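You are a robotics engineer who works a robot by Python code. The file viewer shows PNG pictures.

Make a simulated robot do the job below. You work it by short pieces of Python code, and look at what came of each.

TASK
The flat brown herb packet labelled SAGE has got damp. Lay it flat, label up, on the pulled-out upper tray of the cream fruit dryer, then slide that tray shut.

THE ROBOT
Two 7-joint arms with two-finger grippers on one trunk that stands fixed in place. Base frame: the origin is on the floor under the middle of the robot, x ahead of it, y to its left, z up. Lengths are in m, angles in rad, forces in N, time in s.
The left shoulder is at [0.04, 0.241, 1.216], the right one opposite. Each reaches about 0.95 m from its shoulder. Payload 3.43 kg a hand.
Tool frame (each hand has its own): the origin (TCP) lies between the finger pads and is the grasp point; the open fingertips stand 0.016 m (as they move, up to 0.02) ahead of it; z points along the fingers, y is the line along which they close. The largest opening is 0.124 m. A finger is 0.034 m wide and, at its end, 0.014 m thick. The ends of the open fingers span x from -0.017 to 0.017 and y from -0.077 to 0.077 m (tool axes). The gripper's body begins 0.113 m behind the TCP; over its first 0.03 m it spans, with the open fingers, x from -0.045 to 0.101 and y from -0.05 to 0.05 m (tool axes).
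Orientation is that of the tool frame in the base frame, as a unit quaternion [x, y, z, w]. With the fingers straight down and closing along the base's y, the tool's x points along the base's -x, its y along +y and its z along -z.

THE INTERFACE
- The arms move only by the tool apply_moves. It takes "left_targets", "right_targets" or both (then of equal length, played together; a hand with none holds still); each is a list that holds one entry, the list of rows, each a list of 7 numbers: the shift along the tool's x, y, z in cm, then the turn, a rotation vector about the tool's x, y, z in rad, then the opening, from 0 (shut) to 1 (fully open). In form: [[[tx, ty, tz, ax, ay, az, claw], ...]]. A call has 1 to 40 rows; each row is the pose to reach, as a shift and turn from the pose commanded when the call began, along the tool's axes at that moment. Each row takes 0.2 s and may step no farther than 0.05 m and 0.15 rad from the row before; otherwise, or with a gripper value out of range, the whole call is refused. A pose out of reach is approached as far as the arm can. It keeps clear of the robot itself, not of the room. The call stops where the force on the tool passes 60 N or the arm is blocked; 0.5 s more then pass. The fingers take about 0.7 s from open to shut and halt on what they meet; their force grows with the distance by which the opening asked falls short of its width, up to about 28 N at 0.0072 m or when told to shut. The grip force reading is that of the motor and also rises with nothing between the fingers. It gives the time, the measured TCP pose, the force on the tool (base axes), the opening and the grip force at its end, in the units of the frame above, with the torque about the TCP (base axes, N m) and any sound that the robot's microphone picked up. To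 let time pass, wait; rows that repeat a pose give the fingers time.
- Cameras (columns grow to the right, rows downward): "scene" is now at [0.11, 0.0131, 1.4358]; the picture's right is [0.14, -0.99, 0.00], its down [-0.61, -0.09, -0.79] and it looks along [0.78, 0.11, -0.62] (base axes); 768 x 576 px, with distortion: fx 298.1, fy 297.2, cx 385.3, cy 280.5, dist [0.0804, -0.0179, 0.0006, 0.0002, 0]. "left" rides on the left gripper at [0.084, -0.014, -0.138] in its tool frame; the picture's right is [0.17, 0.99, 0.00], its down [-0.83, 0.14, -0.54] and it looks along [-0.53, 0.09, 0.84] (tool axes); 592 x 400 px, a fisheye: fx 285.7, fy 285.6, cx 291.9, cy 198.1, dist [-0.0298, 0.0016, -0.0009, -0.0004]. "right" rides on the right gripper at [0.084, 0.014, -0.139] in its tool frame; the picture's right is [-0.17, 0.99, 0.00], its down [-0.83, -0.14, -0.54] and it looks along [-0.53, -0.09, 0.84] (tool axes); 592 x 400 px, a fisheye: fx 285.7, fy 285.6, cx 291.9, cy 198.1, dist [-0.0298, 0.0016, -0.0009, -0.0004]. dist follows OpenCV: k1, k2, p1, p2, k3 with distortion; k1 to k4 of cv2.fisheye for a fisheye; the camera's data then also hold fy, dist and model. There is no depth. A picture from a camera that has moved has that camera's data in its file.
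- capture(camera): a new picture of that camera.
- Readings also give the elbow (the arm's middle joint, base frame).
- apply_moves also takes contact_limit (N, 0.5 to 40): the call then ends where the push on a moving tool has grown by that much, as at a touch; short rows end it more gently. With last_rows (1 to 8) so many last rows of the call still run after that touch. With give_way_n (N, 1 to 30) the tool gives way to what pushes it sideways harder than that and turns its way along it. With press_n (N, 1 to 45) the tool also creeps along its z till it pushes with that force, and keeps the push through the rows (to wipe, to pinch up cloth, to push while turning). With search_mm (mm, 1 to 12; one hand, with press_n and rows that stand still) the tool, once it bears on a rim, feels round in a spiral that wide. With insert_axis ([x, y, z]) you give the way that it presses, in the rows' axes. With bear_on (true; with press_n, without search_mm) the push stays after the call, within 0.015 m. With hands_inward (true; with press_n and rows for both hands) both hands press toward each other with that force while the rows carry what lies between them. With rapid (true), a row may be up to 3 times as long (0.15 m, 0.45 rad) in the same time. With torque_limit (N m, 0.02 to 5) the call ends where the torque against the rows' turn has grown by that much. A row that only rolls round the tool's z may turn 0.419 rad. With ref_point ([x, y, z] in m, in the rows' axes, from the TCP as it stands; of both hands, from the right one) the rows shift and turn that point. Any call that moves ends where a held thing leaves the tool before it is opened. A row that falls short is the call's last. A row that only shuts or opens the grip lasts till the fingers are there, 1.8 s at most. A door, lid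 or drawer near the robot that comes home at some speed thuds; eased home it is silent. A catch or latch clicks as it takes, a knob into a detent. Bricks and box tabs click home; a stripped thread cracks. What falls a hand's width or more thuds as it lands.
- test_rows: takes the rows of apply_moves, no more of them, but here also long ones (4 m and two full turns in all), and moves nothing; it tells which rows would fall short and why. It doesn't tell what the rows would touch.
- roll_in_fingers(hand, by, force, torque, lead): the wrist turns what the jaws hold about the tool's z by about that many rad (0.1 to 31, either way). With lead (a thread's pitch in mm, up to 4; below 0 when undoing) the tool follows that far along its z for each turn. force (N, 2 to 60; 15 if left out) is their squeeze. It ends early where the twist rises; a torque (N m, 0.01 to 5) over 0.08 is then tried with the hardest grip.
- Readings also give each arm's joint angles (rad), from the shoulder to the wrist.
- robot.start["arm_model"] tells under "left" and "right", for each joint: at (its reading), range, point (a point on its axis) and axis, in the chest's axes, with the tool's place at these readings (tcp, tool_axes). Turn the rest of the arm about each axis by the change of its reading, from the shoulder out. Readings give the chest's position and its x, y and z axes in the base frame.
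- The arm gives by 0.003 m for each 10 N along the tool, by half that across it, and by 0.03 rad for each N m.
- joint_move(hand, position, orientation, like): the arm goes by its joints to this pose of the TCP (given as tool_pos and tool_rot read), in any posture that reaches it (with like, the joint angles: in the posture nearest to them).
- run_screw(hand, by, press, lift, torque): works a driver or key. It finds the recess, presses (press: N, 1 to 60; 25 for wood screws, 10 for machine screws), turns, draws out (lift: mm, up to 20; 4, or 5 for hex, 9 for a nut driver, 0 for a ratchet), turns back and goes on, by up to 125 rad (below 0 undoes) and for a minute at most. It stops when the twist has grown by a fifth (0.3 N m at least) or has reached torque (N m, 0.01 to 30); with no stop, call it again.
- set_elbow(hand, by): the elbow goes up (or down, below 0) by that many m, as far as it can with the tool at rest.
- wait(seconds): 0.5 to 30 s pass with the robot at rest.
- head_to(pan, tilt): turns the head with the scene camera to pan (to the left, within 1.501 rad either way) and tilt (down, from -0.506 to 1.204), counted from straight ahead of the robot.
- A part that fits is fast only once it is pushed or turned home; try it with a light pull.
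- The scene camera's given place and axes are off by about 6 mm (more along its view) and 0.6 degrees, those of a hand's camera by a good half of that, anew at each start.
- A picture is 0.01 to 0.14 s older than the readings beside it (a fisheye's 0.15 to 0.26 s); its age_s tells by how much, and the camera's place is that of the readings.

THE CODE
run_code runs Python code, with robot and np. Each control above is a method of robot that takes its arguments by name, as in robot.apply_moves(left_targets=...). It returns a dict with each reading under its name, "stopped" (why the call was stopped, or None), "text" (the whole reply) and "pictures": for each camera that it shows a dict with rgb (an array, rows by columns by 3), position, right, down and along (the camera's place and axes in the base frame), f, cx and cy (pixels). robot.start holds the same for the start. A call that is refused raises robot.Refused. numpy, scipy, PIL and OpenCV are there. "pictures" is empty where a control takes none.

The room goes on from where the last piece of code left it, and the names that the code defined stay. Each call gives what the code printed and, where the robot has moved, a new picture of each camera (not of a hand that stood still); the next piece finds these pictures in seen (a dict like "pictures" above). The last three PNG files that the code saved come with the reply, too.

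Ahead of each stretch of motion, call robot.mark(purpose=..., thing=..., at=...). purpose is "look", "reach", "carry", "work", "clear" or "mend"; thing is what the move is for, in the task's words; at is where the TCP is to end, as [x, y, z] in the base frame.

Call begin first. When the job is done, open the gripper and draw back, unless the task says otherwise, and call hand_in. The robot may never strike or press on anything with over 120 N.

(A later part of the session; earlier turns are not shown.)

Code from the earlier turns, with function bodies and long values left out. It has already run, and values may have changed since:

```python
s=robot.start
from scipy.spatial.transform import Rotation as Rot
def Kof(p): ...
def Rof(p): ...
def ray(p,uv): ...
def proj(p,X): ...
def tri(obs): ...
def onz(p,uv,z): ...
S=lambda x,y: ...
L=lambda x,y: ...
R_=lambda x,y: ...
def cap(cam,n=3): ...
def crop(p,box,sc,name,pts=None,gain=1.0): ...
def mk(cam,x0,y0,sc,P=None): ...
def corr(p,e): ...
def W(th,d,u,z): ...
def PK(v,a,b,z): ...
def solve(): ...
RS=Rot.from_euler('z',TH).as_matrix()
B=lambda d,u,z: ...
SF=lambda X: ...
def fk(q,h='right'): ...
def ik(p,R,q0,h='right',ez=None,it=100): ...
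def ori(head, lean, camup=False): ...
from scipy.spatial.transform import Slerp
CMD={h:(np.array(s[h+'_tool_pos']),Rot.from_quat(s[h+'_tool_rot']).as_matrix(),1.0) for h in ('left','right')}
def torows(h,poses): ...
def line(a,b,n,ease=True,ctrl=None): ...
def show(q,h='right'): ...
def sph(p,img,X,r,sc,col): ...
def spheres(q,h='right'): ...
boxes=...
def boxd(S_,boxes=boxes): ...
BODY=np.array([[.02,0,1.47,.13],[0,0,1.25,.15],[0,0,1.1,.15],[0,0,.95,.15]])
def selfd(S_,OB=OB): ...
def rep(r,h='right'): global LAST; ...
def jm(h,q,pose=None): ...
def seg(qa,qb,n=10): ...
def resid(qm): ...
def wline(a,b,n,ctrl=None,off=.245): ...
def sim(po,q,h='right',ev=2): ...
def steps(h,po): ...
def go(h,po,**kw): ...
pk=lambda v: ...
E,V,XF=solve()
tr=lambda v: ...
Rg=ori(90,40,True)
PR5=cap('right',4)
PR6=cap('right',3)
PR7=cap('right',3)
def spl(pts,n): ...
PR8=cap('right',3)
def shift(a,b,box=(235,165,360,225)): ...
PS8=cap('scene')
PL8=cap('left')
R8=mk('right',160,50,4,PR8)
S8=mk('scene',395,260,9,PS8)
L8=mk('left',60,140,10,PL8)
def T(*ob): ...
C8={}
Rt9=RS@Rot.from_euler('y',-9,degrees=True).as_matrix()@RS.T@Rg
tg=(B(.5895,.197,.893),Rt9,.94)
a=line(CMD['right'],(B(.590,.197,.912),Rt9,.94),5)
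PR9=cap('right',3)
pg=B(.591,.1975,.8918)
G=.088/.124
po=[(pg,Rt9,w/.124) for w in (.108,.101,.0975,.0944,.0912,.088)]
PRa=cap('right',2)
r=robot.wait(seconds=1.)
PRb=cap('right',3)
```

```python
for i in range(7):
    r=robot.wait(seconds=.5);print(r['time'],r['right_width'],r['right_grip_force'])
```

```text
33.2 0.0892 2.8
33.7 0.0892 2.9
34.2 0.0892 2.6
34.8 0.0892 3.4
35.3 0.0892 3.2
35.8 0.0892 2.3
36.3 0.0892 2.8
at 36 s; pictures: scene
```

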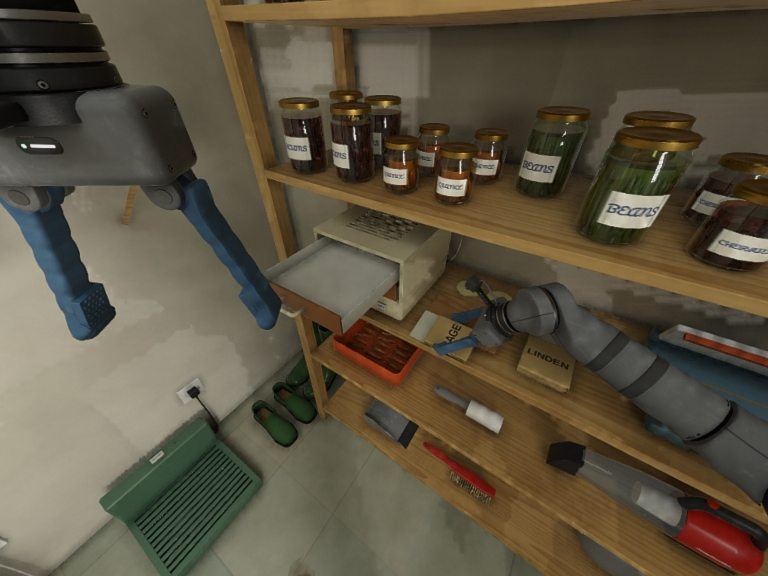

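```python
PRc=cap('right',3)
robot.mark(purpose='carry',thing='herb packet labelled SAGE',at=[*map(float,B(.468,.455,1.018))])
po=[(p,R,G) for p,R,g in line(CMD['right'],(B(.586,.1975,.907),Rt9,G),4)]
r=go('right',po)
r=robot.wait(seconds=1.);rep(r)
PRd=cap('right',3);print(shift(PRc,PRd))
n=26
path=spl([(.586,.1975,.907),(.53,.198,.915),(.478,.2,.955),(.455,.212,1.02),(.45,.25,1.075),(.452,.32,1.088),(.463,.41,1.08),(.468,.455,1.05)],n)
sl=Slerp([0,1],Rot.from_matrix([Rt9,Rg]))
def sm(t):t=np.clip(t,0,1);return min(1.,3*t*t-2*t**3)
po=[(B(*p),sl(sm((i+1-15)/(n-15))).as_matrix(),G) for i,p in enumerate(path)];print(steps('right',po));sim(po,np.array(LAST['right_joint angles']))
print(robot.test_rows(right_targets=[torows('right',po)])['text'])
```

```text
stopped None t 37.4 tcp [0.5863 0.1978 0.9079] F [-1.3 -0.1  0.9] T [-0.01, 0.02, -0.03] w 0.0892 2.7 el [ 0.4511 -0.2733  1.0379] q [0.899, 0.641, -0.983, 1.745, -2.379, 1.257, -0.649]
right joints allow a turn about the tool's z of [4.014, -3.142]
err [0.0003 0.0003 0.0009] [ 0.0027 -0.0013 -0.0034]
stopped None t 38.4 tcp [0.5864 0.1978 0.9079] F [ 0.   0.7 -0.3] T [0.01, -0.02, -0.01] w 0.0892 3.1 el [ 0.4511 -0.2733  1.0379] q [0.901, 0.642, -0.983, 1.745, -2.379, 1.257, -0.651]
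left_mean force [0.25, 0.16, -0.13]
right_mean force [-0.12, -0.07, -0.09]
[[ 1.0006  0.0017 -0.0904]
 [-0.      1.0002  0.008 ]]
(np.float64(0.026200489015271892), 0.021360941784363437)
0.000 0.024 [ 0.89  0.65 -0.99  1.82 -2.42  1.27 -0.59] tcp [0.566 0.198 0.908] cam [0.54  0.191 1.071] wr [0.536 0.04  1.094] el [ 0.45  -0.277  1.034]
0.000 0.027 [ 0.87  0.66 -1.    1.91 -2.48  1.3  -0.52] tcp [0.538 0.198 0.913] cam [0.512 0.192 1.075] wr [0.509 0.04  1.098] el [ 0.447 -0.281  1.032]
0.000 0.035 [ 0.88  0.66 -1.02  2.01 -2.54  1.36 -0.43] tcp [0.507 0.198 0.926] cam [0.481 0.192 1.089] wr [0.477 0.041 1.112] el [ 0.448 -0.283  1.033]
0.000 0.044 [ 0.92  0.66 -1.02  2.11 -2.58  1.45 -0.36] tcp [0.478 0.2   0.956] cam [0.452 0.194 1.118] wr [0.448 0.042 1.141] el [ 0.455 -0.277  1.043]
0.000 0.050 [ 1.01  0.63 -1.02  2.16 -2.58  1.55 -0.32] tcp [0.46  0.206 0.996] cam [0.434 0.2   1.159] wr [0.431 0.049 1.182] el [ 0.468 -0.261  1.062]
0.000 0.042 [ 1.11  0.57 -1.01  2.15 -2.56  1.64 -0.3 ] tcp [0.453 0.221 1.041] cam [0.427 0.215 1.204] wr [0.423 0.063 1.226] el [ 0.482 -0.235  1.087]
0.000 0.026 [ 1.21  0.48 -1.02  2.07 -2.55  1.7  -0.29] tcp [0.45  0.252 1.076] cam [0.424 0.246 1.238] wr [0.421 0.094 1.261] el [ 0.492 -0.196  1.111]
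0.000 0.021 [ 1.26  0.36 -1.04  1.94 -2.56  1.7  -0.29] tcp [0.451 0.297 1.086] cam [0.426 0.291 1.249] wr [0.422 0.139 1.272] el [ 0.491 -0.151  1.122]
0.000 0.016 [ 1.28  0.25 -1.06  1.79 -2.56  1.67 -0.31] tcp [0.454 0.342 1.087] cam [0.433 0.336 1.251] wr [0.43  0.185 1.274] el [ 0.484 -0.11   1.127]
0.000 0.015 [ 1.29  0.15 -1.06  1.62 -2.54  1.63 -0.35] tcp [0.459 0.383 1.084] cam [0.445 0.377 1.248] wr [0.443 0.226 1.271] el [ 0.473 -0.075  1.129]
0.000 0.012 [ 1.3   0.07 -1.05  1.47 -2.52  1.59 -0.38] tcp [0.464 0.416 1.078] cam [0.456 0.41  1.243] wr [0.455 0.259 1.266] el [ 0.462 -0.047  1.13 ]
0.000 -0.000 [ 1.28  0.01 -1.04  1.36 -2.5   1.55 -0.41] tcp [0.466 0.44  1.064] cam [0.464 0.433 1.228] wr [0.464 0.282 1.252] el [ 0.45  -0.027  1.126]
0.000 -0.013 [ 1.27 -0.03 -1.04  1.28 -2.49  1.51 -0.43] tcp [0.468 0.455 1.05 ] cam [0.468 0.449 1.215] wr [0.468 0.297 1.238] el [ 0.442 -0.015  1.122]
every row is in reach
at 38 s; pictures: scene, right
```

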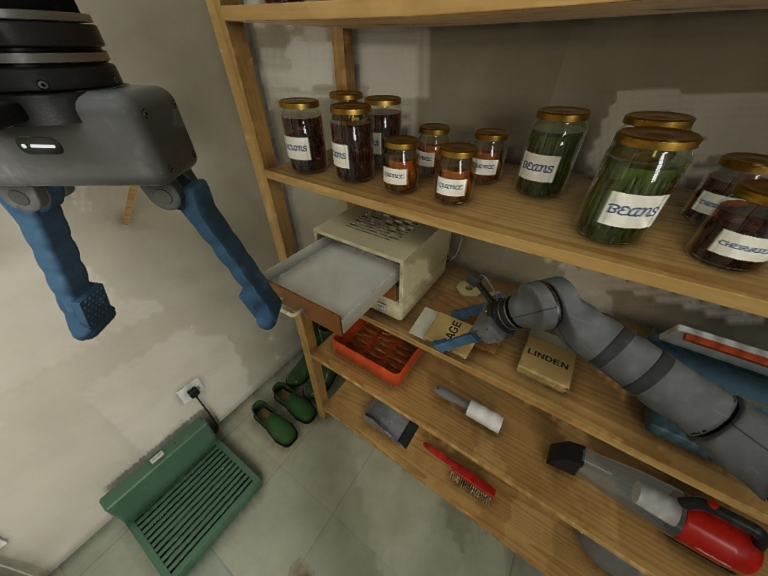

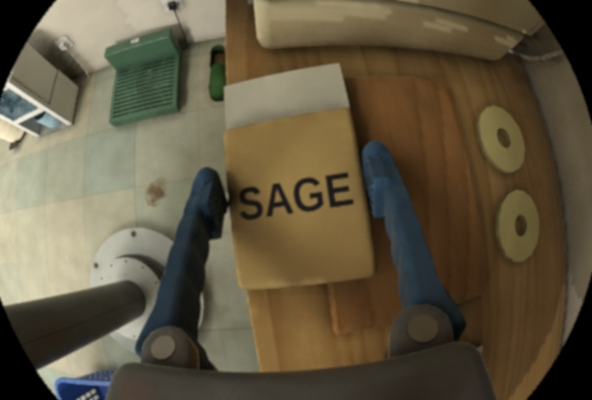

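```python
q=np.array(LAST['right_joint angles']);cl=[]
for p,R,g in po:
    q,e=ik(p,R,q);cl.append(boxd(spheres(q)[0][:13]).min())
print(np.round(cl,3))
if min(cl)>.018:
    r=go('right',po)
    PRe=cap('right',3);print(shift(PRd,PRe))
    PSe=cap('scene');PLe=cap('left')
    crop(corr(PRe,E['right']),(0,0,592,400),2,'a.png',tr(V),1.2)
    crop(PLe,(150,180,330,400),5,'b.png',None,1.2)
```

```text
[0.024 0.024 0.025 0.027 0.031 0.035 0.039 0.044 0.049 0.05  0.051 0.042 0.032 0.026 0.022 0.021 0.021 0.023 0.026 0.029 0.026 0.022 0.019 0.017
 0.017 0.018]
at 38 s; pictures: none, as the robot has not moved
```

```python
path=spl([(.586,.1975,.907),(.53,.198,.915),(.476,.2,.955),(.452,.212,1.02),(.447,.25,1.075),(.448,.32,1.086),(.458,.41,1.079),(.463,.455,1.05)],n)
po=[(B(*p),sl(sm((i+1-15)/(n-15))).as_matrix(),G) for i,p in enumerate(path)]
robot.mark(purpose='carry',thing='herb packet labelled SAGE',at=[*map(float,B(.465,.455,1.018))])
r=go('right',po)
PRe=cap('right',3);print(shift(PRd,PRe))
PSe=cap('scene');PLe=cap('left')
crop(corr(PRe,E['right']),(0,0,592,400),2,'a.png',tr(V),1.2)
crop(PLe,(150,180,330,400),5,'b.png',None,1.2)
```

```text
stopped None t 44.0 tcp [0.4626 0.4553 1.0496] F [ 0.1 -0.2 -0.3] T [0.0, 0.01, 0.02] w 0.0892 2.6 el [ 0.4413 -0.0163  1.1201] q [1.267, -0.033, -1.045, 1.299, -2.501, 1.511, -0.426]
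right joints allow a turn about the tool's z of [3.665, -2.793]
err [-0.0004  0.0003 -0.0004] [-0.001  -0.0042  0.0048]
[[ 1.      0.0016 -0.0449]
 [ 0.0004  0.9871  0.3535]]
at 44 s; pictures: scene, right, a.png, b.png
```

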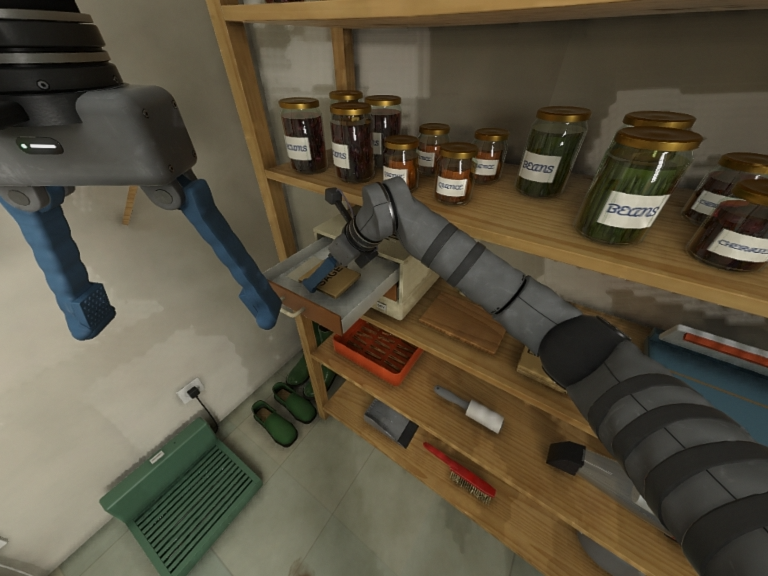

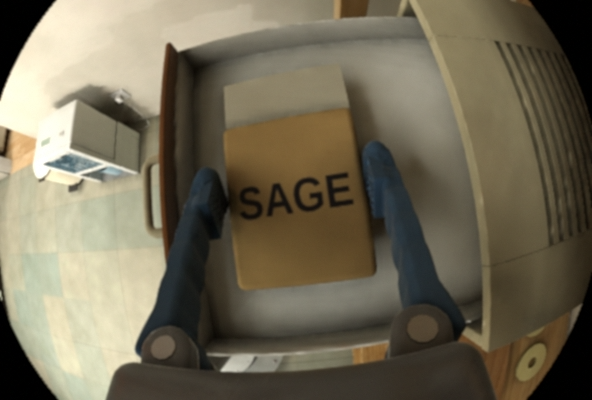

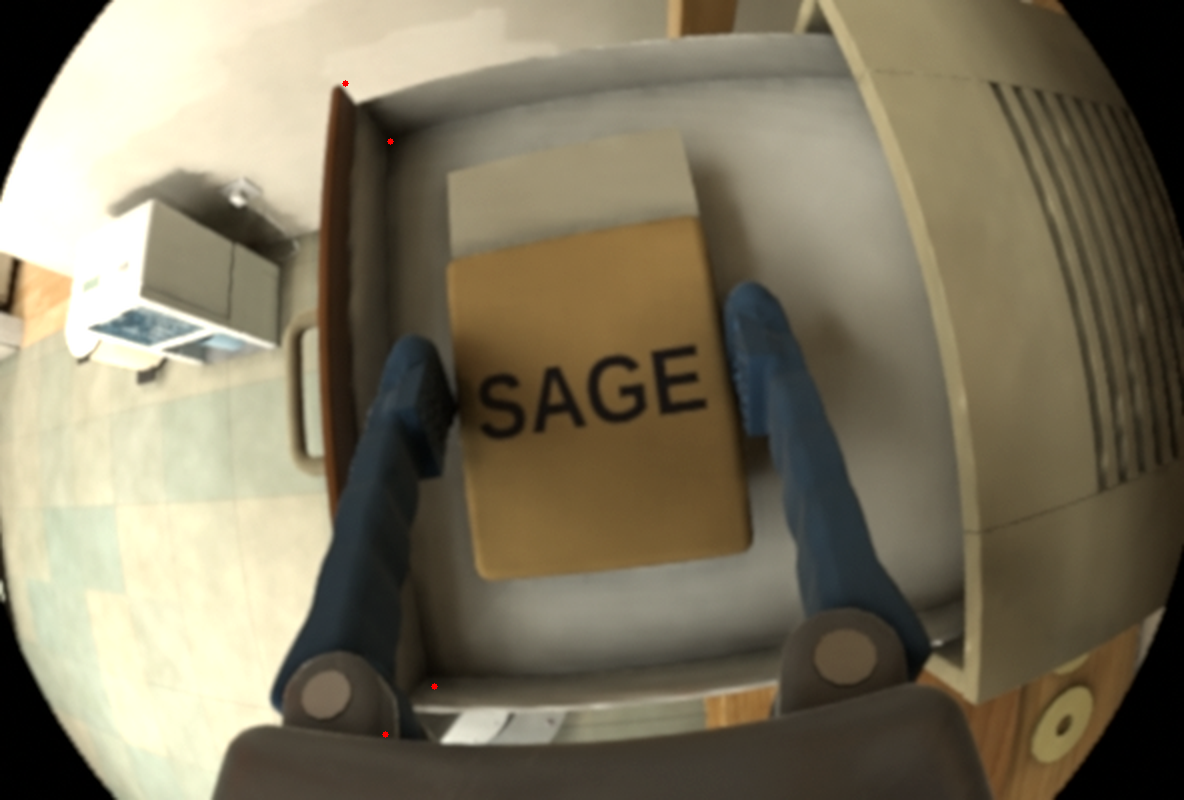

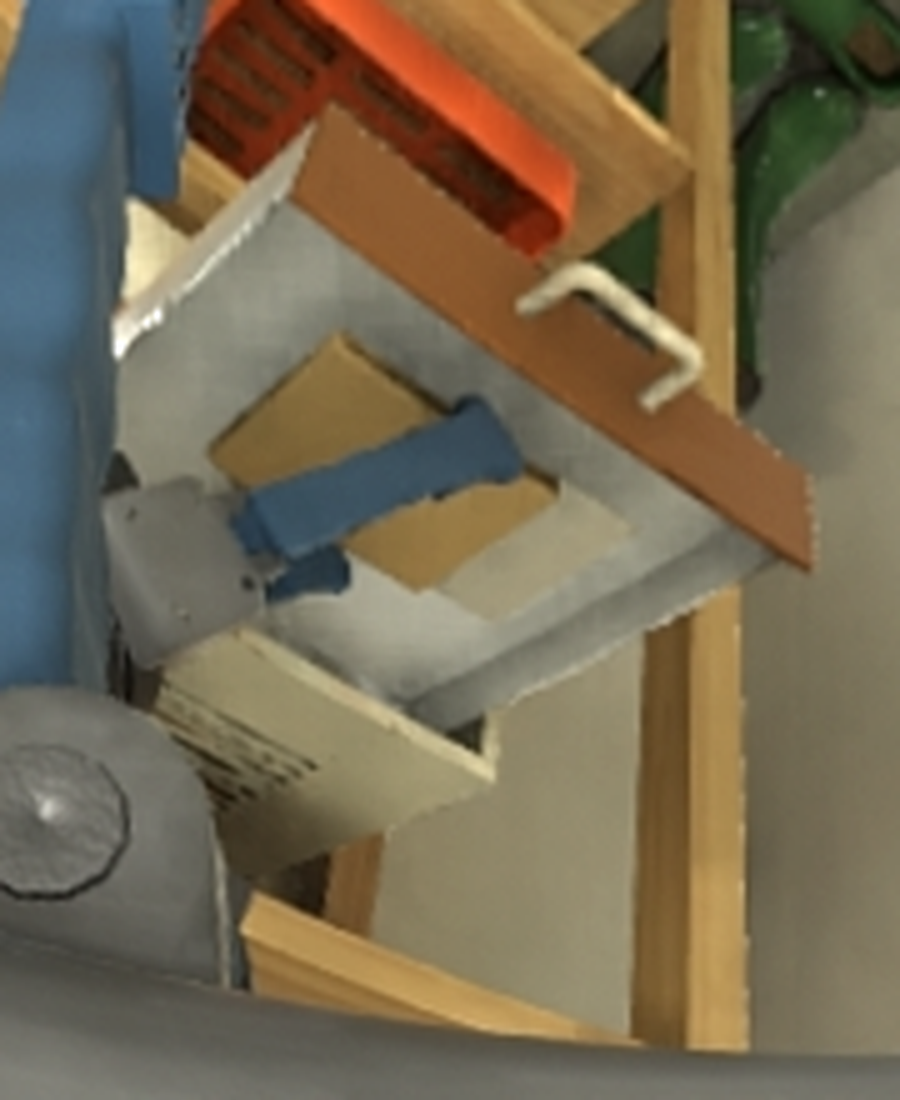

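```python
zs=[1.045,1.04,1.035,1.031,1.028,1.026]+list(np.arange(1.0245,1.008,-.0015))
po=[(B(.465,.455,z),Rg,G) for z in zs]
r=go('right',po,contact_limit=2.5)
PRf=cap('right',3);print(shift(PRe,PRf))
```

```text
stopped stopped in row 11 (right hand): the held thing left the tool; the commanded pose is now the measured one t 46.6 tcp [0.4654 0.456  1.0233] F [ 0.1 -0.6  0.9] T [0.03, 0.05, -0.01] w 0.0892 2.1 el [ 0.4381 -0.019   1.1076] q [1.225, -0.028, -1.059, 1.292, -2.505, 1.466, -0.426]
right joints allow a turn about the tool's z of [3.665, -2.793]
stopped in row 11 (right hand) the held thing left the tool; the commanded pose is now the measured one
err [0.0004 0.001  0.0138] [-0.0007 -0.0036  0.0032]
[[ 1.0095  0.0035 -0.7218]
 [ 0.0012  1.004  -0.3765]]
at 47 s; pictures: scene, right
```

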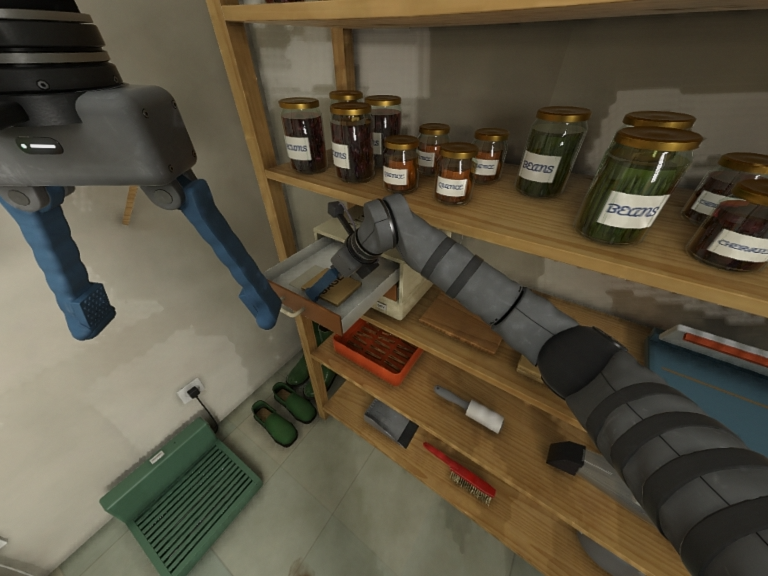

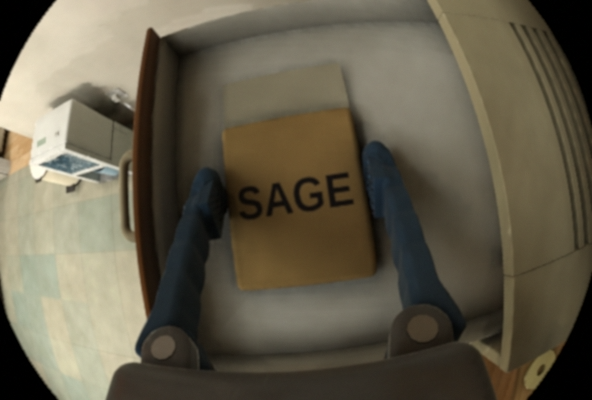

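```python
robot.mark(purpose='clear',thing='herb packet labelled SAGE',at=[*map(float,B(.42,.25,1.085))])
p,R,_=CMD['right'];r=go('right',[(p,R,.93)])
n=16
pathR=spl([SF(p),(.463,.445,1.055),(.455,.41,1.08),(.435,.33,1.088),(.42,.25,1.085)],n)
poR=[(B(*x),R,.93) for x in pathR]
Rp=ori(0,45);tL=(B(.335,.469,1.016),Rp,1.)
poL=line(CMD['left'],tL,n,ctrl=B(.23,.46,1.08));print(steps('right',poR),steps('left',poL))
qr=np.array(LAST['right_joint angles']);ql=np.array(LAST['left_joint angles'])
for a,b in zip(poR,poL):
    qr,e1=ik(a[0],a[1],qr);ql,e2=ik(b[0],b[1],ql,'left');Sr=spheres(qr)[0];Sl=spheres(ql,'left')[0]
    print('%.3f %.3f | %.3f %.3f %.3f'%(e1,e2,boxd(Sr[:13]).min(),boxd(Sl).min(),selfd(Sr,Sl).min()),end=' ');show(ql,'left')
sim(line(tL,(B(.56,.469,1.016),Rp,1.),6),ql,'left')
print(robot.test_rows(right_targets=[torows('right',poR)],left_targets=[torows('left',poL)])['text'])
```

```text
stopped None t 47.3 tcp [0.4654 0.456  1.0232] F [-0.5 -0.3  0.4] T [0.02, -0.02, -0.02] w 0.1154 0.1 el [ 0.4381 -0.019   1.1076] q [1.225, -0.028, -1.061, 1.292, -2.506, 1.468, -0.426]
left_mean force [-0.01, 0.15, -0.11]
right_mean force [-0.41, -0.08, 0.29]
right joints allow a turn about the tool's z of [3.665, -2.793]
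err [ 0.      0.     -0.0001] [0. 0. 0.]
(np.float64(0.02017803824325026), 0.0) (np.float64(0.030331629934510072), 0.08170953007841082)
0.000 0.000 | 0.024 0.260 0.187 [ 2.08  0.93 -1.15  2.25 -1.8   2.55 -2.43] tcp [0.158 0.314 1.246] cam [0.074 0.253 1.374] wr [0.153 0.312 1.491] el [0.002 0.572 1.346]
0.000 0.000 | 0.024 0.243 0.180 [ 2.06  0.97 -1.16  2.28 -1.84  2.51 -2.47] tcp [0.165 0.327 1.231] cam [0.075 0.267 1.355] wr [0.151 0.322 1.476] el [-0.01   0.579  1.334]
0.000 0.000 | 0.021 0.222 0.174 [ 2.02  1.03 -1.18  2.32 -1.88  2.45 -2.52] tcp [0.174 0.342 1.213] cam [0.076 0.284 1.332] wr [0.15  0.335 1.457] el [-0.024  0.585  1.319]
0.000 0.000 | 0.021 0.200 0.165 [ 1.98  1.09 -1.19  2.35 -1.93  2.38 -2.57] tcp [0.184 0.359 1.193] cam [0.079 0.303 1.306] wr [0.148 0.349 1.435] el [-0.041  0.591  1.303]
0.000 0.000 | 0.023 0.177 0.146 [ 1.92  1.15 -1.21  2.39 -1.98  2.29 -2.61] tcp [0.196 0.376 1.172] cam [0.082 0.323 1.278] wr [0.146 0.364 1.411] el [-0.059  0.596  1.286]
0.000 0.000 | 0.027 0.154 0.133 [ 1.85  1.22 -1.22  2.42 -2.03  2.18 -2.66] tcp [0.209 0.393 1.15 ] cam [0.087 0.343 1.249] wr [0.145 0.379 1.386] el [-0.077  0.599  1.269]
0.000 0.000 | 0.031 0.132 0.109 [ 1.78  1.28 -1.24  2.44 -2.08  2.05 -2.69] tcp [0.223 0.409 1.129] cam [0.093 0.363 1.219] wr [0.144 0.393 1.36 ] el [-0.096  0.6    1.253]
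0.000 0.000 | 0.029 0.111 0.081 [ 1.71  1.33 -1.26  2.45 -2.12  1.91 -2.72] tcp [0.237 0.423 1.108] cam [0.1   0.383 1.19 ] wr [0.144 0.407 1.334] el [-0.113  0.599  1.24 ]
0.000 0.000 | 0.027 0.092 0.064 [ 1.64  1.38 -1.28  2.46 -2.16  1.76 -2.75] tcp [0.252 0.436 1.09 ] cam [0.108 0.4   1.161] wr [0.144 0.42  1.309] el [-0.128  0.597  1.231]
0.000 0.000 | 0.026 0.075 0.059 [ 1.57  1.41 -1.31  2.45 -2.2   1.61 -2.76] tcp [0.267 0.446 1.073] cam [0.117 0.416 1.135] wr [0.145 0.431 1.285] el [-0.139  0.596  1.223]
0.000 0.000 | 0.026 0.059 0.066 [ 1.52  1.43 -1.34  2.44 -2.23  1.47 -2.77] tcp [0.281 0.454 1.058] cam [0.128 0.43  1.111] wr [0.147 0.441 1.262] el [-0.147  0.594  1.218]
0.000 0.000 | 0.026 0.046 0.079 [ 1.47  1.45 -1.36  2.42 -2.26  1.34 -2.77] tcp [0.295 0.46  1.045] cam [0.138 0.442 1.09 ] wr [0.15  0.45  1.242] el [-0.151  0.593  1.214]
0.000 0.000 | 0.027 0.036 0.093 [ 1.43  1.45 -1.39  2.4  -2.29  1.22 -2.77] tcp [0.308 0.464 1.035] cam [0.148 0.452 1.071] wr [0.153 0.457 1.224] el [-0.152  0.593  1.21 ]
0.000 0.000 | 0.028 0.028 0.107 [ 1.39  1.45 -1.4   2.38 -2.32  1.13 -2.77] tcp [0.319 0.467 1.026] cam [0.158 0.46  1.056] wr [0.156 0.462 1.209] el [-0.151  0.593  1.207]
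0.000 0.000 | 0.029 0.020 0.119 [ 1.37  1.44 -1.42  2.37 -2.34  1.06 -2.77] tcp [0.328 0.468 1.02 ] cam [0.166 0.465 1.045] wr [0.159 0.466 1.198] el [-0.15   0.593  1.204]
0.000 0.000 | 0.030 0.015 0.127 [ 1.35  1.44 -1.43  2.35 -2.35  1.01 -2.76] tcp [0.335 0.469 1.016] cam [0.172 0.469 1.037] wr [0.162 0.469 1.189] el [-0.148  0.594  1.202]
0.000 -0.020 [ 1.37  1.25 -1.42  2.19 -2.38  1.06 -2.77] tcp [0.4   0.469 1.016] cam [0.237 0.469 1.037] wr [0.227 0.469 1.189] el [-0.08   0.602  1.191]
0.000 -0.020 [ 1.4   0.99 -1.43  1.92 -2.36  1.07 -2.82] tcp [0.495 0.469 1.016] cam [0.332 0.469 1.037] wr [0.322 0.469 1.189] el [0.011 0.593 1.182]
0.000 -0.021 [ 1.42  0.83 -1.43  1.69 -2.32  1.06 -2.89] tcp [0.56  0.469 1.016] cam [0.397 0.469 1.037] wr [0.387 0.469 1.189] el [0.07  0.575 1.179]
every row is in reach
at 47 s; pictures: scene, right
```

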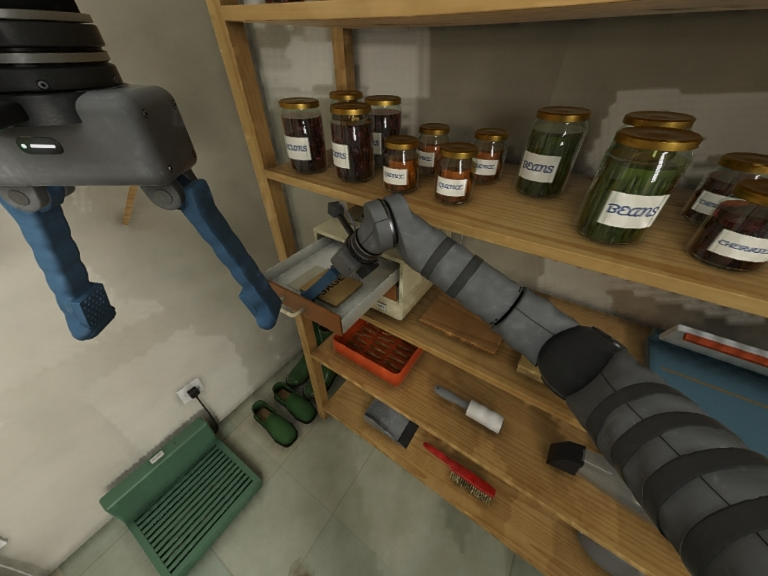

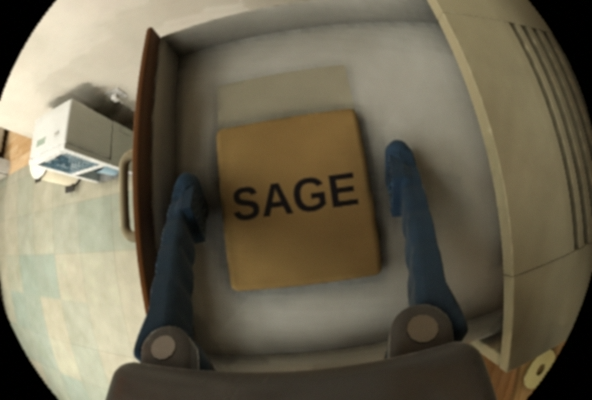

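```python
tL=(B(.335,.469,1.019),Rp,1.)
poL=line(CMD['left'],tL,n,ctrl=B(.23,.46,1.08))
robot.mark(purpose='reach',thing='upper tray of the fruit dryer',at=[*map(float,tL[0])])
r=robot.apply_moves(right_targets=[torows('right',poR)],left_targets=[torows('left',poL)])
rep(r);rep(r,'left')
if r['stopped'] is None:CMD['right']=poR[-1];CMD['left']=poL[-1]
PLg=cap('left');PRg=cap('right');PSg=cap('scene')
crop(corr(PLg,E['left']),(0,0,592,400),2,'a.png',tr(V),1.2)
crop(corr(PRg,E['right']),(0,0,592,400),2,'b.png',tr(V),1.2)
for p,uvs,z in((PRf,[(165,37),(240,15),(300,5)],1.031),(PRe,[(180,51),(260,30),(330,19),(415,16),(207,354),(290,353),(388,342)],1.031)):
    print([SF(onz(corr(p,E['right']),u,z)).round(4) for u in uvs])
```

```text
stopped stopped in row 5 (left hand): the arm was blocked; the commanded pose is now the measured one t 48.8 tcp [0.4624 0.4426 1.0552] F [ 0.4 -0.   0.5] T [0.02, 0.03, 0.03] w 0.1154 0.1 el [ 0.4488 -0.0262  1.1236] q [1.278, 0.005, -1.058, 1.351, -2.478, 1.522, -0.403]
left joints allow a turn about the tool's z of [0.524, -5.76]
right joints allow a turn about the tool's z of [3.665, -2.793]
the left forearm leant on something, up to 21 N 
stops so far 1
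stopped in row 5 (left hand) the arm was blocked; the commanded pose is now the measured one
stopped stopped in row 5 (left hand): the arm was blocked; the commanded pose is now the measured one t 48.8 tcp [0.1772 0.3467 1.2073] F [-0.3  0.3  0. ] T [-0.01, -0.04, -0.02] w 0.124 0.0 el [-0.028   0.5892  1.3139] q [2.009, 1.044, -1.187, 2.323, -1.89, 2.426, -2.529]
left joints allow a turn about the tool's z of [0.524, -5.76]
right joints allow a turn about the tool's z of [3.665, -2.793]
the left forearm leant on something, up to 21 N 
stops so far 1
stopped in row 5 (left hand) the arm was blocked; the commanded pose is now the measured one
[array([0.3808, 0.5894, 1.031 ]), array([0.4431, 0.5887, 1.031 ]), array([0.4875, 0.5874, 1.031 ])]
[array([0.3811, 0.59  , 1.031 ]), array([0.452 , 0.5901, 1.031 ]), array([0.5094, 0.5908, 1.031 ]), array([0.5847, 0.5913, 1.031 ]), array([0.3856, 0.3483, 1.031 ]), array([0.4457, 0.3483, 1.031 ]), array([0.5113, 0.3468, 1.031 ])]
at 49 s; pictures: scene, right, left, a.png, b.png
```

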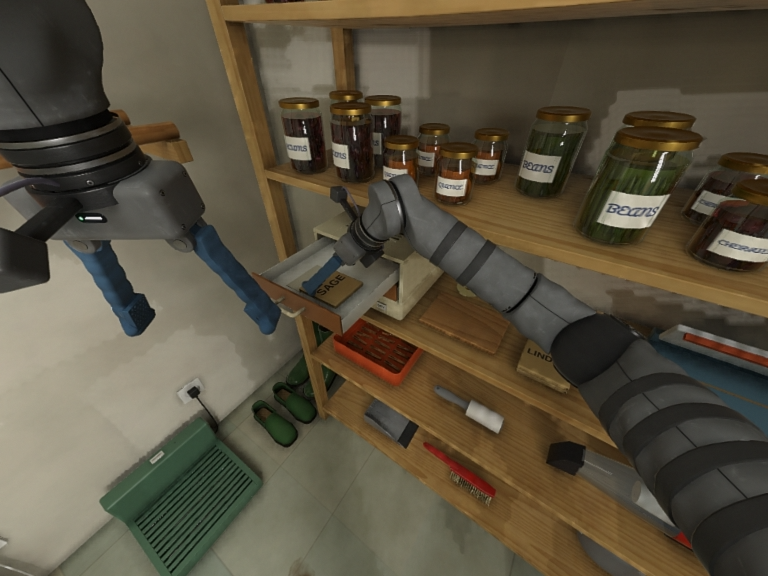

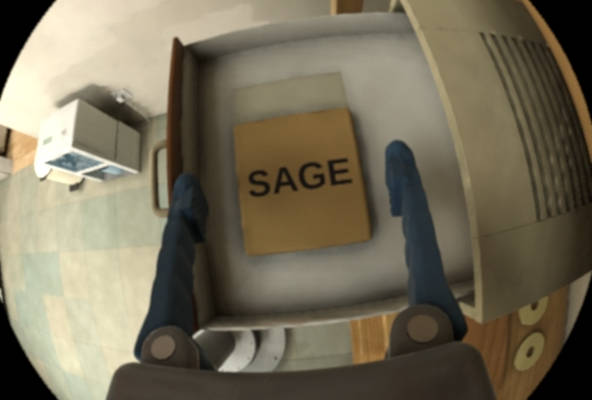

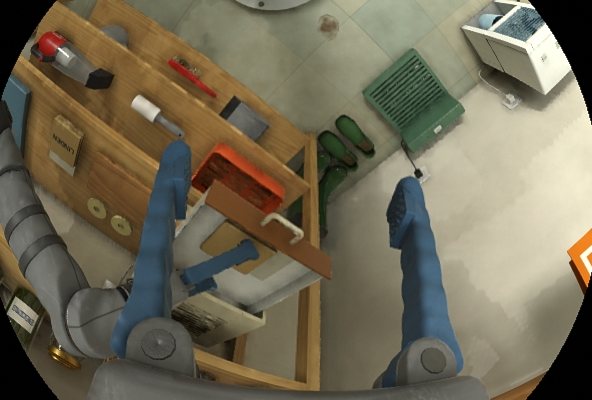

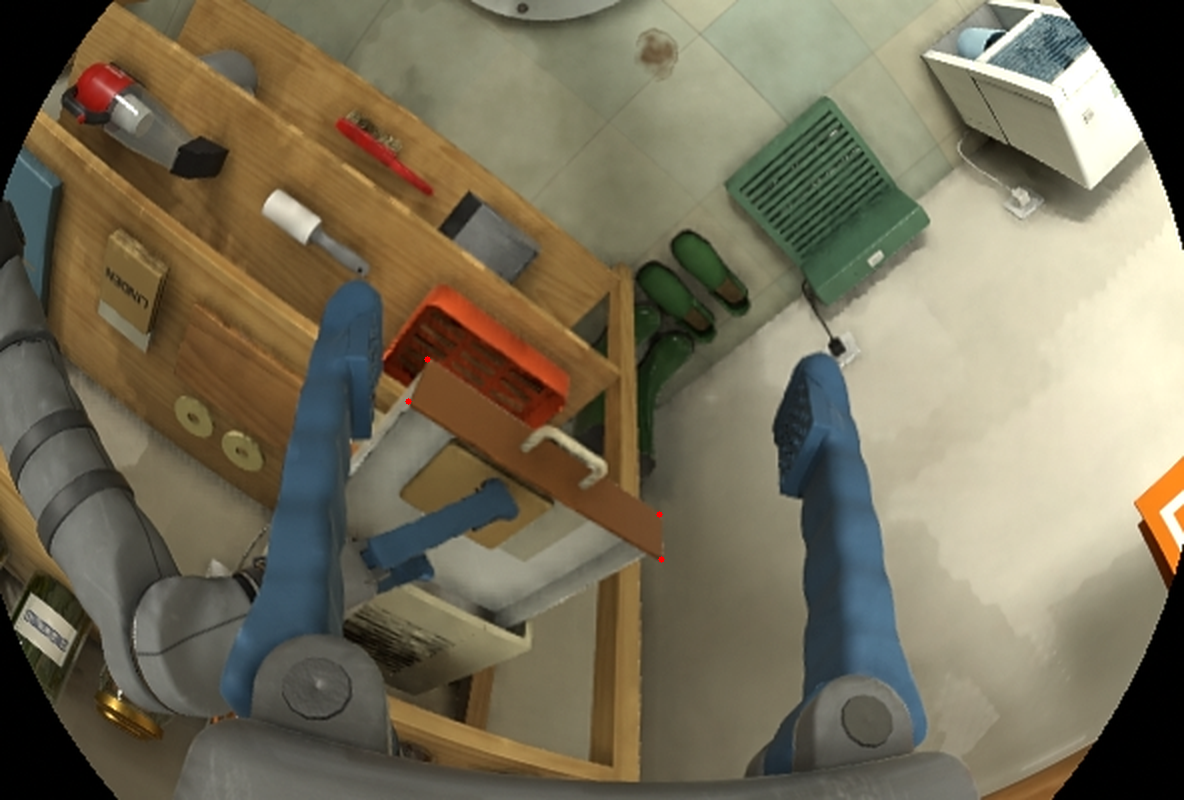

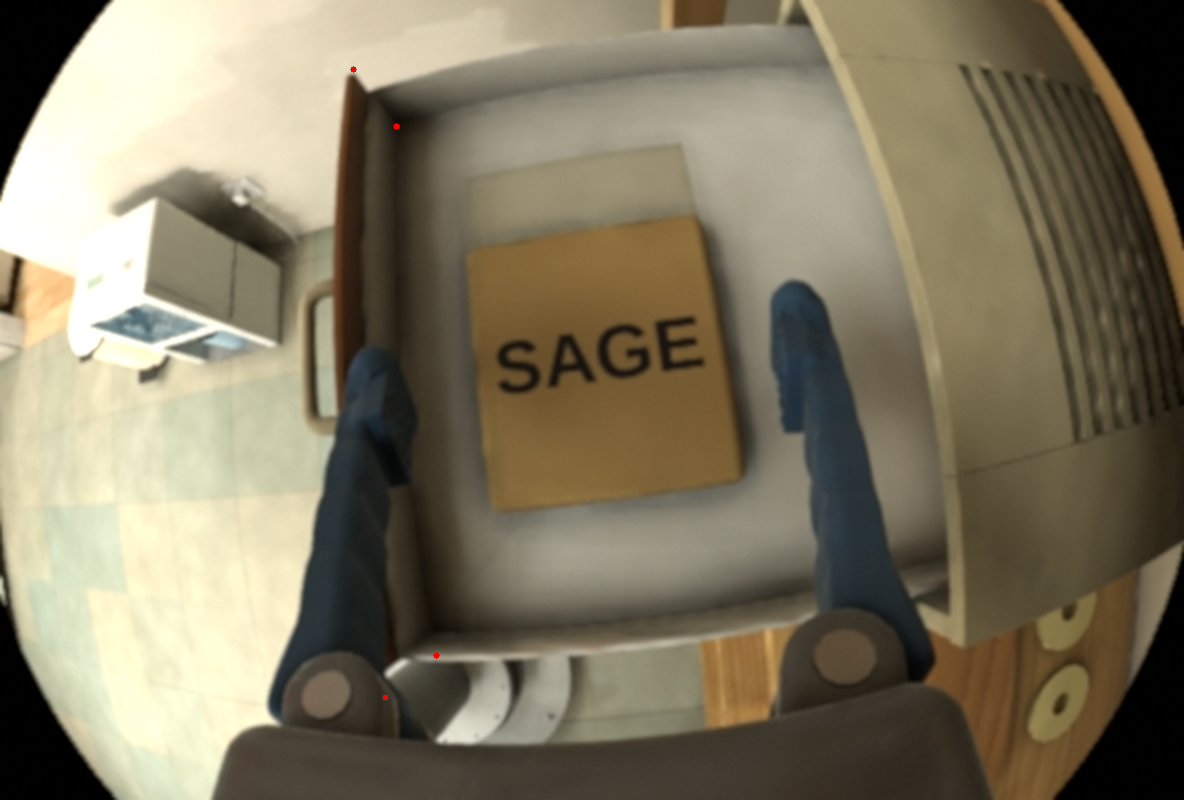

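```python
print(LAST['text'])
for h in('left','right'):CMD[h]=(np.array(LAST[h+'_tool_pos']),Rot.from_quat(LAST[h+'_tool_rot']).as_matrix(),CMD[h][2])
robot.mark(purpose='look',thing='what the left forearm touched',at=[*map(float,CMD['left'][0])])
r=robot.head_to(pan=.95,tilt=.3);rep(r,'left')
PSh=cap('scene');crop(PSh,(0,0,768,576),2,'a.png',None,1.4)
```

```text
time: 48.8
left_tool_pos: [0.308, 0.2382, 1.2073]
left_tool_rot: [-0.059, 0.997, -0.015, 0.054]
left_force: [-0.1, 0.4, 0.0]
left_wrist_torque: [-0.01, -0.04, -0.02]
left_width: 0.124
left_grip_force: 0.0
left_joint angles: [2.009, 1.044, -1.187, 2.323, -1.89, 2.426, -2.529]
left_elbow: [0.2257, 0.545, 1.3139]
right_tool_pos: [0.6069, 0.2034, 1.0552]
right_tool_rot: [0.792, 0.506, 0.288, -0.183]
right_force: [0.4, -0.2, 0.5]
right_wrist_torque: [0.02, 0.03, 0.03]
right_width: 0.1154
right_grip_force: 0.1
right_joint angles: [1.278, 0.005, -1.058, 1.351, -2.478, 1.522, -0.403]
right_elbow: [0.3949, -0.2149, 1.1236]
left joints allow a turn about the tool's z of: [0.524, -5.76]
right joints allow a turn about the tool's z of: [3.665, -2.793]
the left forearm leant on something, up to 21 N
chest position: [0.0008, -0.0003, 1.215]
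chest axes: [[1.0, 0.0001, 0.0001], [-0.0001, 1.0, 0.0001], [-0.0001, -0.0001, 1.0]]
head pan, tilt: [0.145, 0.663]
stops so far: 1
stopped in row 5 (left hand): the arm was blocked; the commanded pose is now the measured one
stopped None t 50.3 tcp [0.1771 0.3466 1.2074] F [-0.6 -0.7 -0.2] T [-0.01, -0.01, -0.04] w 0.124 0.1 el [-0.0288  0.5854  1.3134] q [2.009, 1.044, -1.187, 2.323, -1.89, 2.424, -2.527]
the left forearm leant on something, up to 4 N 
stops so far 1
at 50 s; pictures: scene, a.png
```

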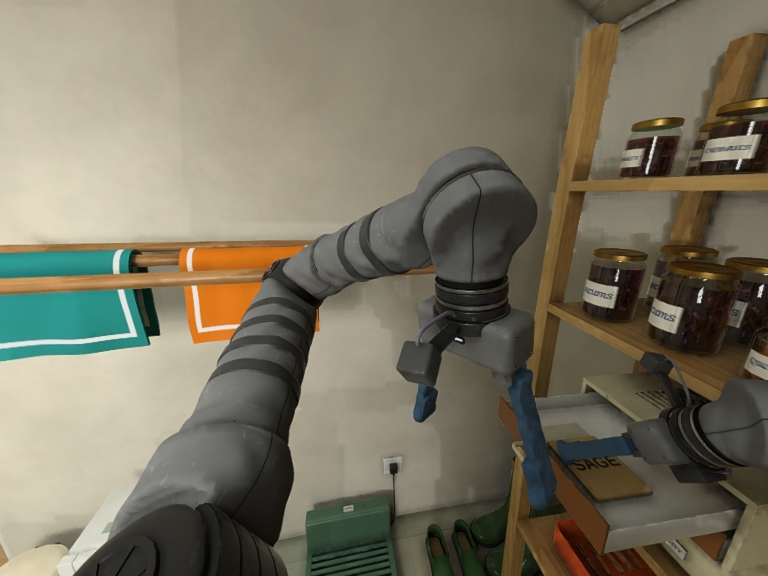

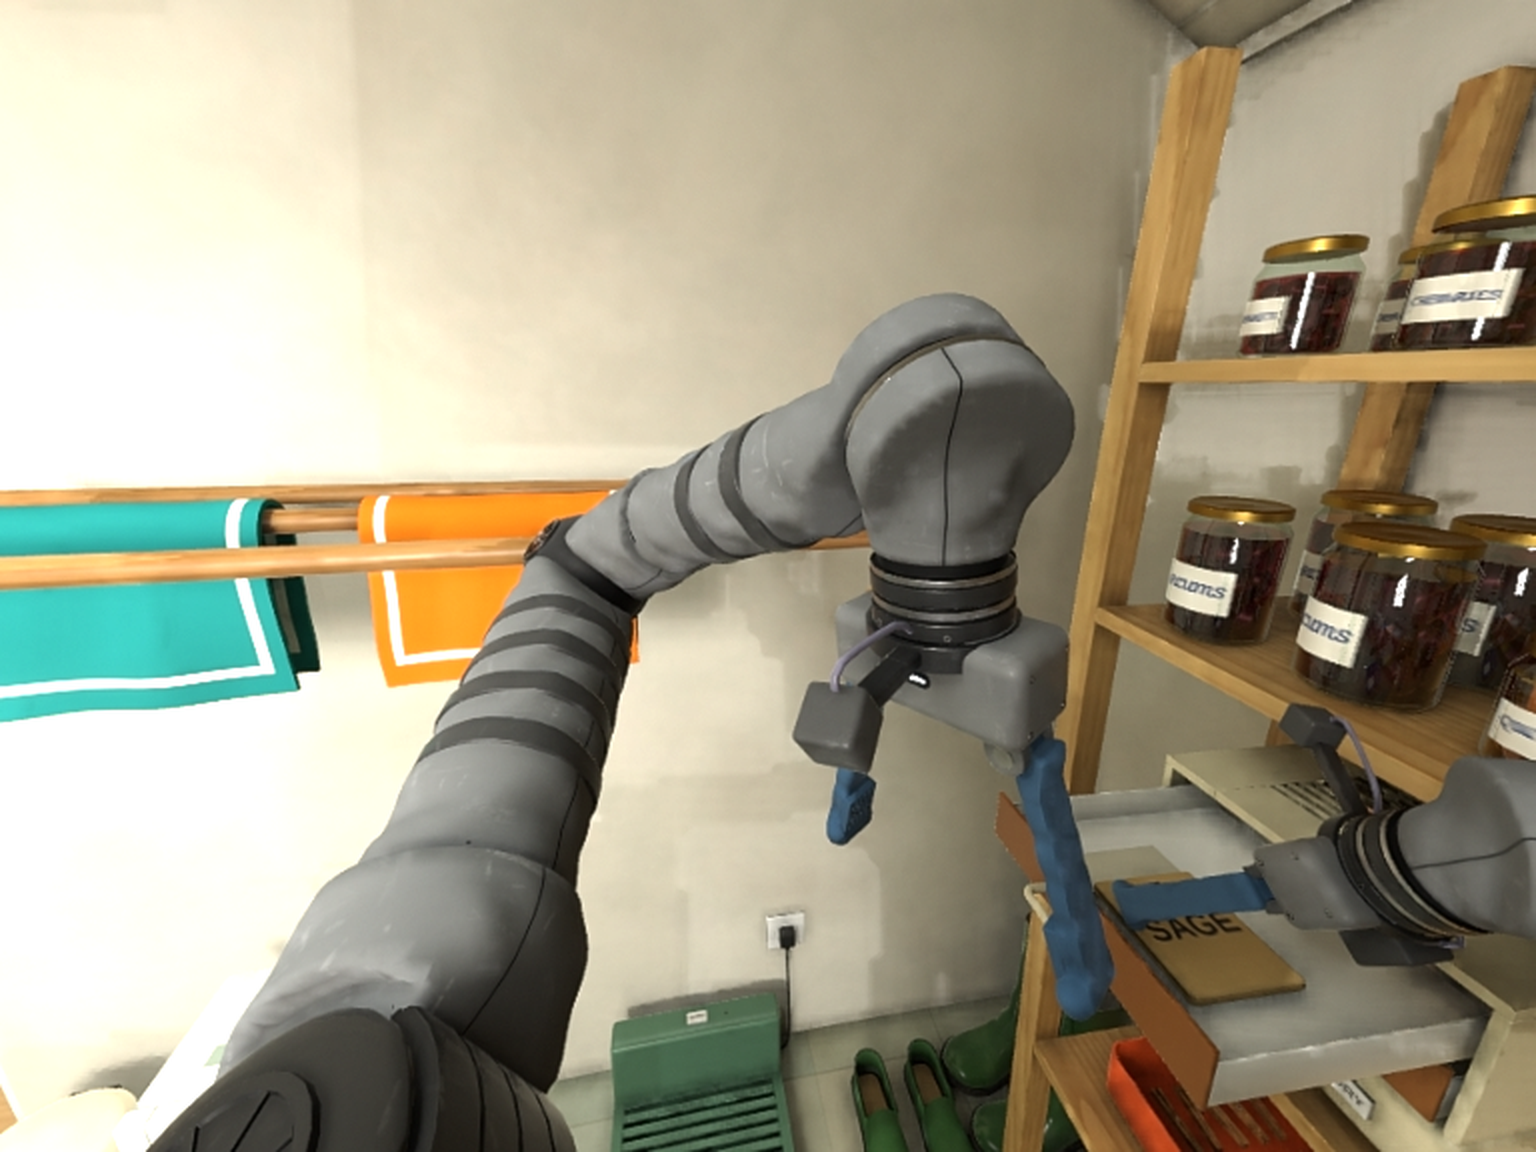

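```python
n=18
p,R,_=CMD['right'];Rq=ori(60,70,True)
pathR=spl([SF(p),(.45,.445,1.082),(.41,.45,1.094),(.35,.457,1.09),(.31,.463,1.065),(.302,.465,1.021)],n)
sl=Slerp([0,1],Rot.from_matrix([R,Rq]))
poR=[(B(*x),sl(sm((i+1-2)/(n-2))).as_matrix(),float(np.clip(.93*(1-(i)/7),0,1))) for i,x in enumerate(pathR)]
L0=(np.array(s['left_tool_pos']),Rot.from_quat(s['left_tool_rot']).as_matrix(),1.)
poL=line(CMD['left'],L0,5);poL+= [poL[-1]]*(n-5)
print(steps('right',poR),steps('left',poL))
qr=np.array(LAST['right_joint angles']);ql=np.array(LAST['left_joint angles'])
for a,b in zip(poR,poL):
    qr,e1=ik(a[0],a[1],qr);ql,e2=ik(b[0],b[1],ql,'left');Sr=spheres(qr)[0];Sl=spheres(ql,'left')[0]
    low=np.array([[*(a[0]+a[1]@[-.04,0,-.135]),.025]])
    print('%.3f %.3f | %.3f %.3f %.3f %.3f'%(e1,e2,boxd(Sr[:13]).min(),boxd(low).min(),selfd(Sr,Sl).min(),selfd(Sr,BODY).min()),end=' ');show(qr)
show(ql,'left')
for a in line(poR[-1],(B(.53,.465,1.021),Rq,0),5):
    qr,e1=ik(a[0],a[1],qr);print('%.3f %.3f'%(e1,boxd(spheres(qr)[0][:13],boxes[:5]).min()),end=' ');show(qr)
print(robot.test_rows(right_targets=[torows('right',poR)],left_targets=[torows('left',poL)])['text'])
```

```text
(np.float64(0.01735831511004163), 0.06911012583522996) (np.float64(0.017979169808998403), 0.03750549571648536)
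0.000 0.000 | 0.021 0.067 0.173 0.140 [ 1.29  0.   -1.06  1.35 -2.47  1.53 -0.4 ] tcp [0.461 0.443 1.062] cam [0.461 0.437 1.227] wr [0.461 0.286 1.25 ] el [ 0.45  -0.025  1.129]
0.000 0.000 | 0.023 0.067 0.174 0.141 [ 1.3  -0.   -1.05  1.35 -2.47  1.54 -0.4 ] tcp [0.458 0.444 1.071] cam [0.457 0.438 1.236] wr [0.458 0.286 1.259] el [ 0.45  -0.023  1.134]
0.000 0.000 | 0.029 0.071 0.172 0.141 [ 1.31 -0.01 -1.05  1.37 -2.48  1.55 -0.37] tcp [0.453 0.445 1.079] cam [0.452 0.438 1.244] wr [0.452 0.286 1.267] el [ 0.45  -0.022  1.137]
0.000 0.000 | 0.038 0.080 0.166 0.141 [ 1.31 -0.01 -1.05  1.4  -2.51  1.55 -0.33] tcp [0.445 0.446 1.085] cam [0.444 0.436 1.25 ] wr [0.441 0.284 1.27 ] el [ 0.45  -0.022  1.136]
0.000 0.000 | 0.051 0.096 0.151 0.140 [ 1.3  -0.01 -1.06  1.46 -2.55  1.55 -0.25] tcp [0.432 0.447 1.09 ] cam [0.43  0.434 1.254] wr [0.423 0.282 1.271] el [ 0.449 -0.022  1.133]
0.000 0.000 | 0.058 0.095 0.128 0.138 [ 1.29 -0.01 -1.07  1.53 -2.62  1.55 -0.16] tcp [0.417 0.449 1.094] cam [0.412 0.43  1.257] wr [0.4   0.278 1.268] el [ 0.447 -0.021  1.127]
0.000 0.000 | 0.065 0.091 0.104 0.135 [ 1.26 -0.02 -1.09  1.6  -2.7   1.55 -0.06] tcp [0.402 0.451 1.094] cam [0.394 0.426 1.256] wr [0.377 0.274 1.262] el [ 0.444 -0.021  1.119]
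0.000 0.000 | 0.073 0.085 0.078 0.132 [ 1.24 -0.02 -1.11  1.66 -2.8   1.55  0.04] tcp [0.386 0.453 1.093] cam [0.375 0.421 1.255] wr [0.351 0.27  1.253] el [ 0.44  -0.019  1.11 ]
0.000 0.000 | 0.068 0.081 0.051 0.134 [ 1.27 -0.02 -1.19  1.72 -2.86  1.51  0.21] tcp [0.369 0.455 1.092] cam [0.355 0.416 1.252] wr [0.324 0.267 1.243] el [ 0.443 -0.019  1.116]
0.000 0.000 | 0.042 0.082 0.027 0.143 [ 1.39  0.01 -1.36  1.77 -2.86  1.41  0.49] tcp [0.353 0.457 1.09 ] cam [0.336 0.411 1.248] wr [0.297 0.264 1.231] el [ 0.454 -0.021  1.156]
0.000 0.000 | 0.040 0.087 0.007 0.138 [ 1.58 -0.   -1.57  1.81 -2.86  1.3   0.85] tcp [0.338 0.459 1.087] cam [0.316 0.407 1.241] wr [0.271 0.262 1.217] el [ 0.456 -0.016  1.217]
0.000 0.000 | 0.080 0.093 -0.002 0.119 [ 1.84 -0.09 -1.83  1.83 -2.86  1.18  1.3 ] tcp [0.323 0.461 1.078] cam [0.296 0.403 1.23 ] wr [0.245 0.262 1.199] el [0.431 0.005 1.302]
0.004 0.000 | 0.078 0.099 -0.007 0.083 [ 2.11 -0.25 -2.07  1.84 -2.86  1.06  1.79] tcp [0.313 0.461 1.067] cam [0.282 0.399 1.217] wr [0.224 0.263 1.18 ] el [0.365 0.036 1.382]
0.016 0.000 | 0.073 0.103 -0.014 0.051 [ 2.28 -0.4  -2.2   1.84 -2.86  1.03  2.13] tcp [0.316 0.459 1.059] cam [0.282 0.393 1.206] wr [0.214 0.263 1.164] el [0.304 0.06  1.414]
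0.048 0.000 | 0.062 0.106 -0.005 0.053 [ 2.25 -0.4  -2.21  1.84 -2.86  1.13  2.14] tcp [0.335 0.451 1.053] cam [0.297 0.384 1.199] wr [0.216 0.262 1.154] el [0.31  0.063 1.406]
0.079 0.000 | 0.050 0.110 0.004 0.054 [ 2.23 -0.4  -2.23  1.84 -2.86  1.2   2.17] tcp [0.354 0.442 1.049] cam [0.313 0.373 1.193] wr [0.221 0.261 1.146] el [0.314 0.064 1.4  ]
0.104 0.000 | 0.040 0.112 0.012 0.055 [ 2.21 -0.4  -2.25  1.84 -2.86  1.25  2.2 ] tcp [0.37  0.433 1.044] cam [0.326 0.364 1.187] wr [0.226 0.259 1.139] el [0.317 0.065 1.395]
0.119 0.000 | 0.033 0.113 0.019 0.055 [ 2.2  -0.4  -2.26  1.84 -2.86  1.27  2.21] tcp [0.38  0.427 1.038] cam [0.335 0.359 1.181] wr [0.23  0.258 1.133] el [0.319 0.066 1.392]
[ 2.1   0.89 -1.14  2.22 -1.77  2.57 -2.39] tcp [0.153 0.304 1.257] cam [0.073 0.243 1.387] wr [0.154 0.304 1.502] el [0.01  0.567 1.354]
0.117 0.163 [ 2.21 -0.4  -2.33  1.82 -2.86  1.19  2.3 ] tcp [0.405 0.425 1.032] cam [0.361 0.357 1.176] wr [0.255 0.256 1.129] el [0.319 0.064 1.395]
0.123 0.119 [ 2.22 -0.4  -2.44  1.77 -2.86  1.07  2.43] tcp [0.451 0.418 1.023] cam [0.407 0.35  1.167] wr [0.298 0.254 1.122] el [0.32  0.063 1.395]
0.139 0.070 [ 2.2  -0.4  -2.56  1.7  -2.86  0.96  2.57] tcp [0.503 0.409 1.013] cam [0.461 0.342 1.157] wr [0.345 0.252 1.114] el [0.327 0.063 1.389]
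0.120 0.061 [ 2.13 -0.38 -2.57  1.6  -2.86  0.85  2.56] tcp [0.51  0.43  0.995] cam [0.478 0.362 1.142] wr [0.363 0.268 1.105] el [0.343 0.063 1.369]
0.134 0.034 [ 2.06 -0.3  -2.57  1.54 -2.86  0.8   2.5 ] tcp [0.55  0.422 0.989] cam [0.519 0.356 1.136] wr [0.402 0.263 1.102] el [0.373 0.046 1.355]
right hand would fall short: row 14, 15, 16, 17, 18 (row 14: joint 5 at its end (1 is at the shoulder); short by 0.011 m and 0.052 rad; another posture of the arm reaches the last pose)
at 50 s; pictures: scene
```

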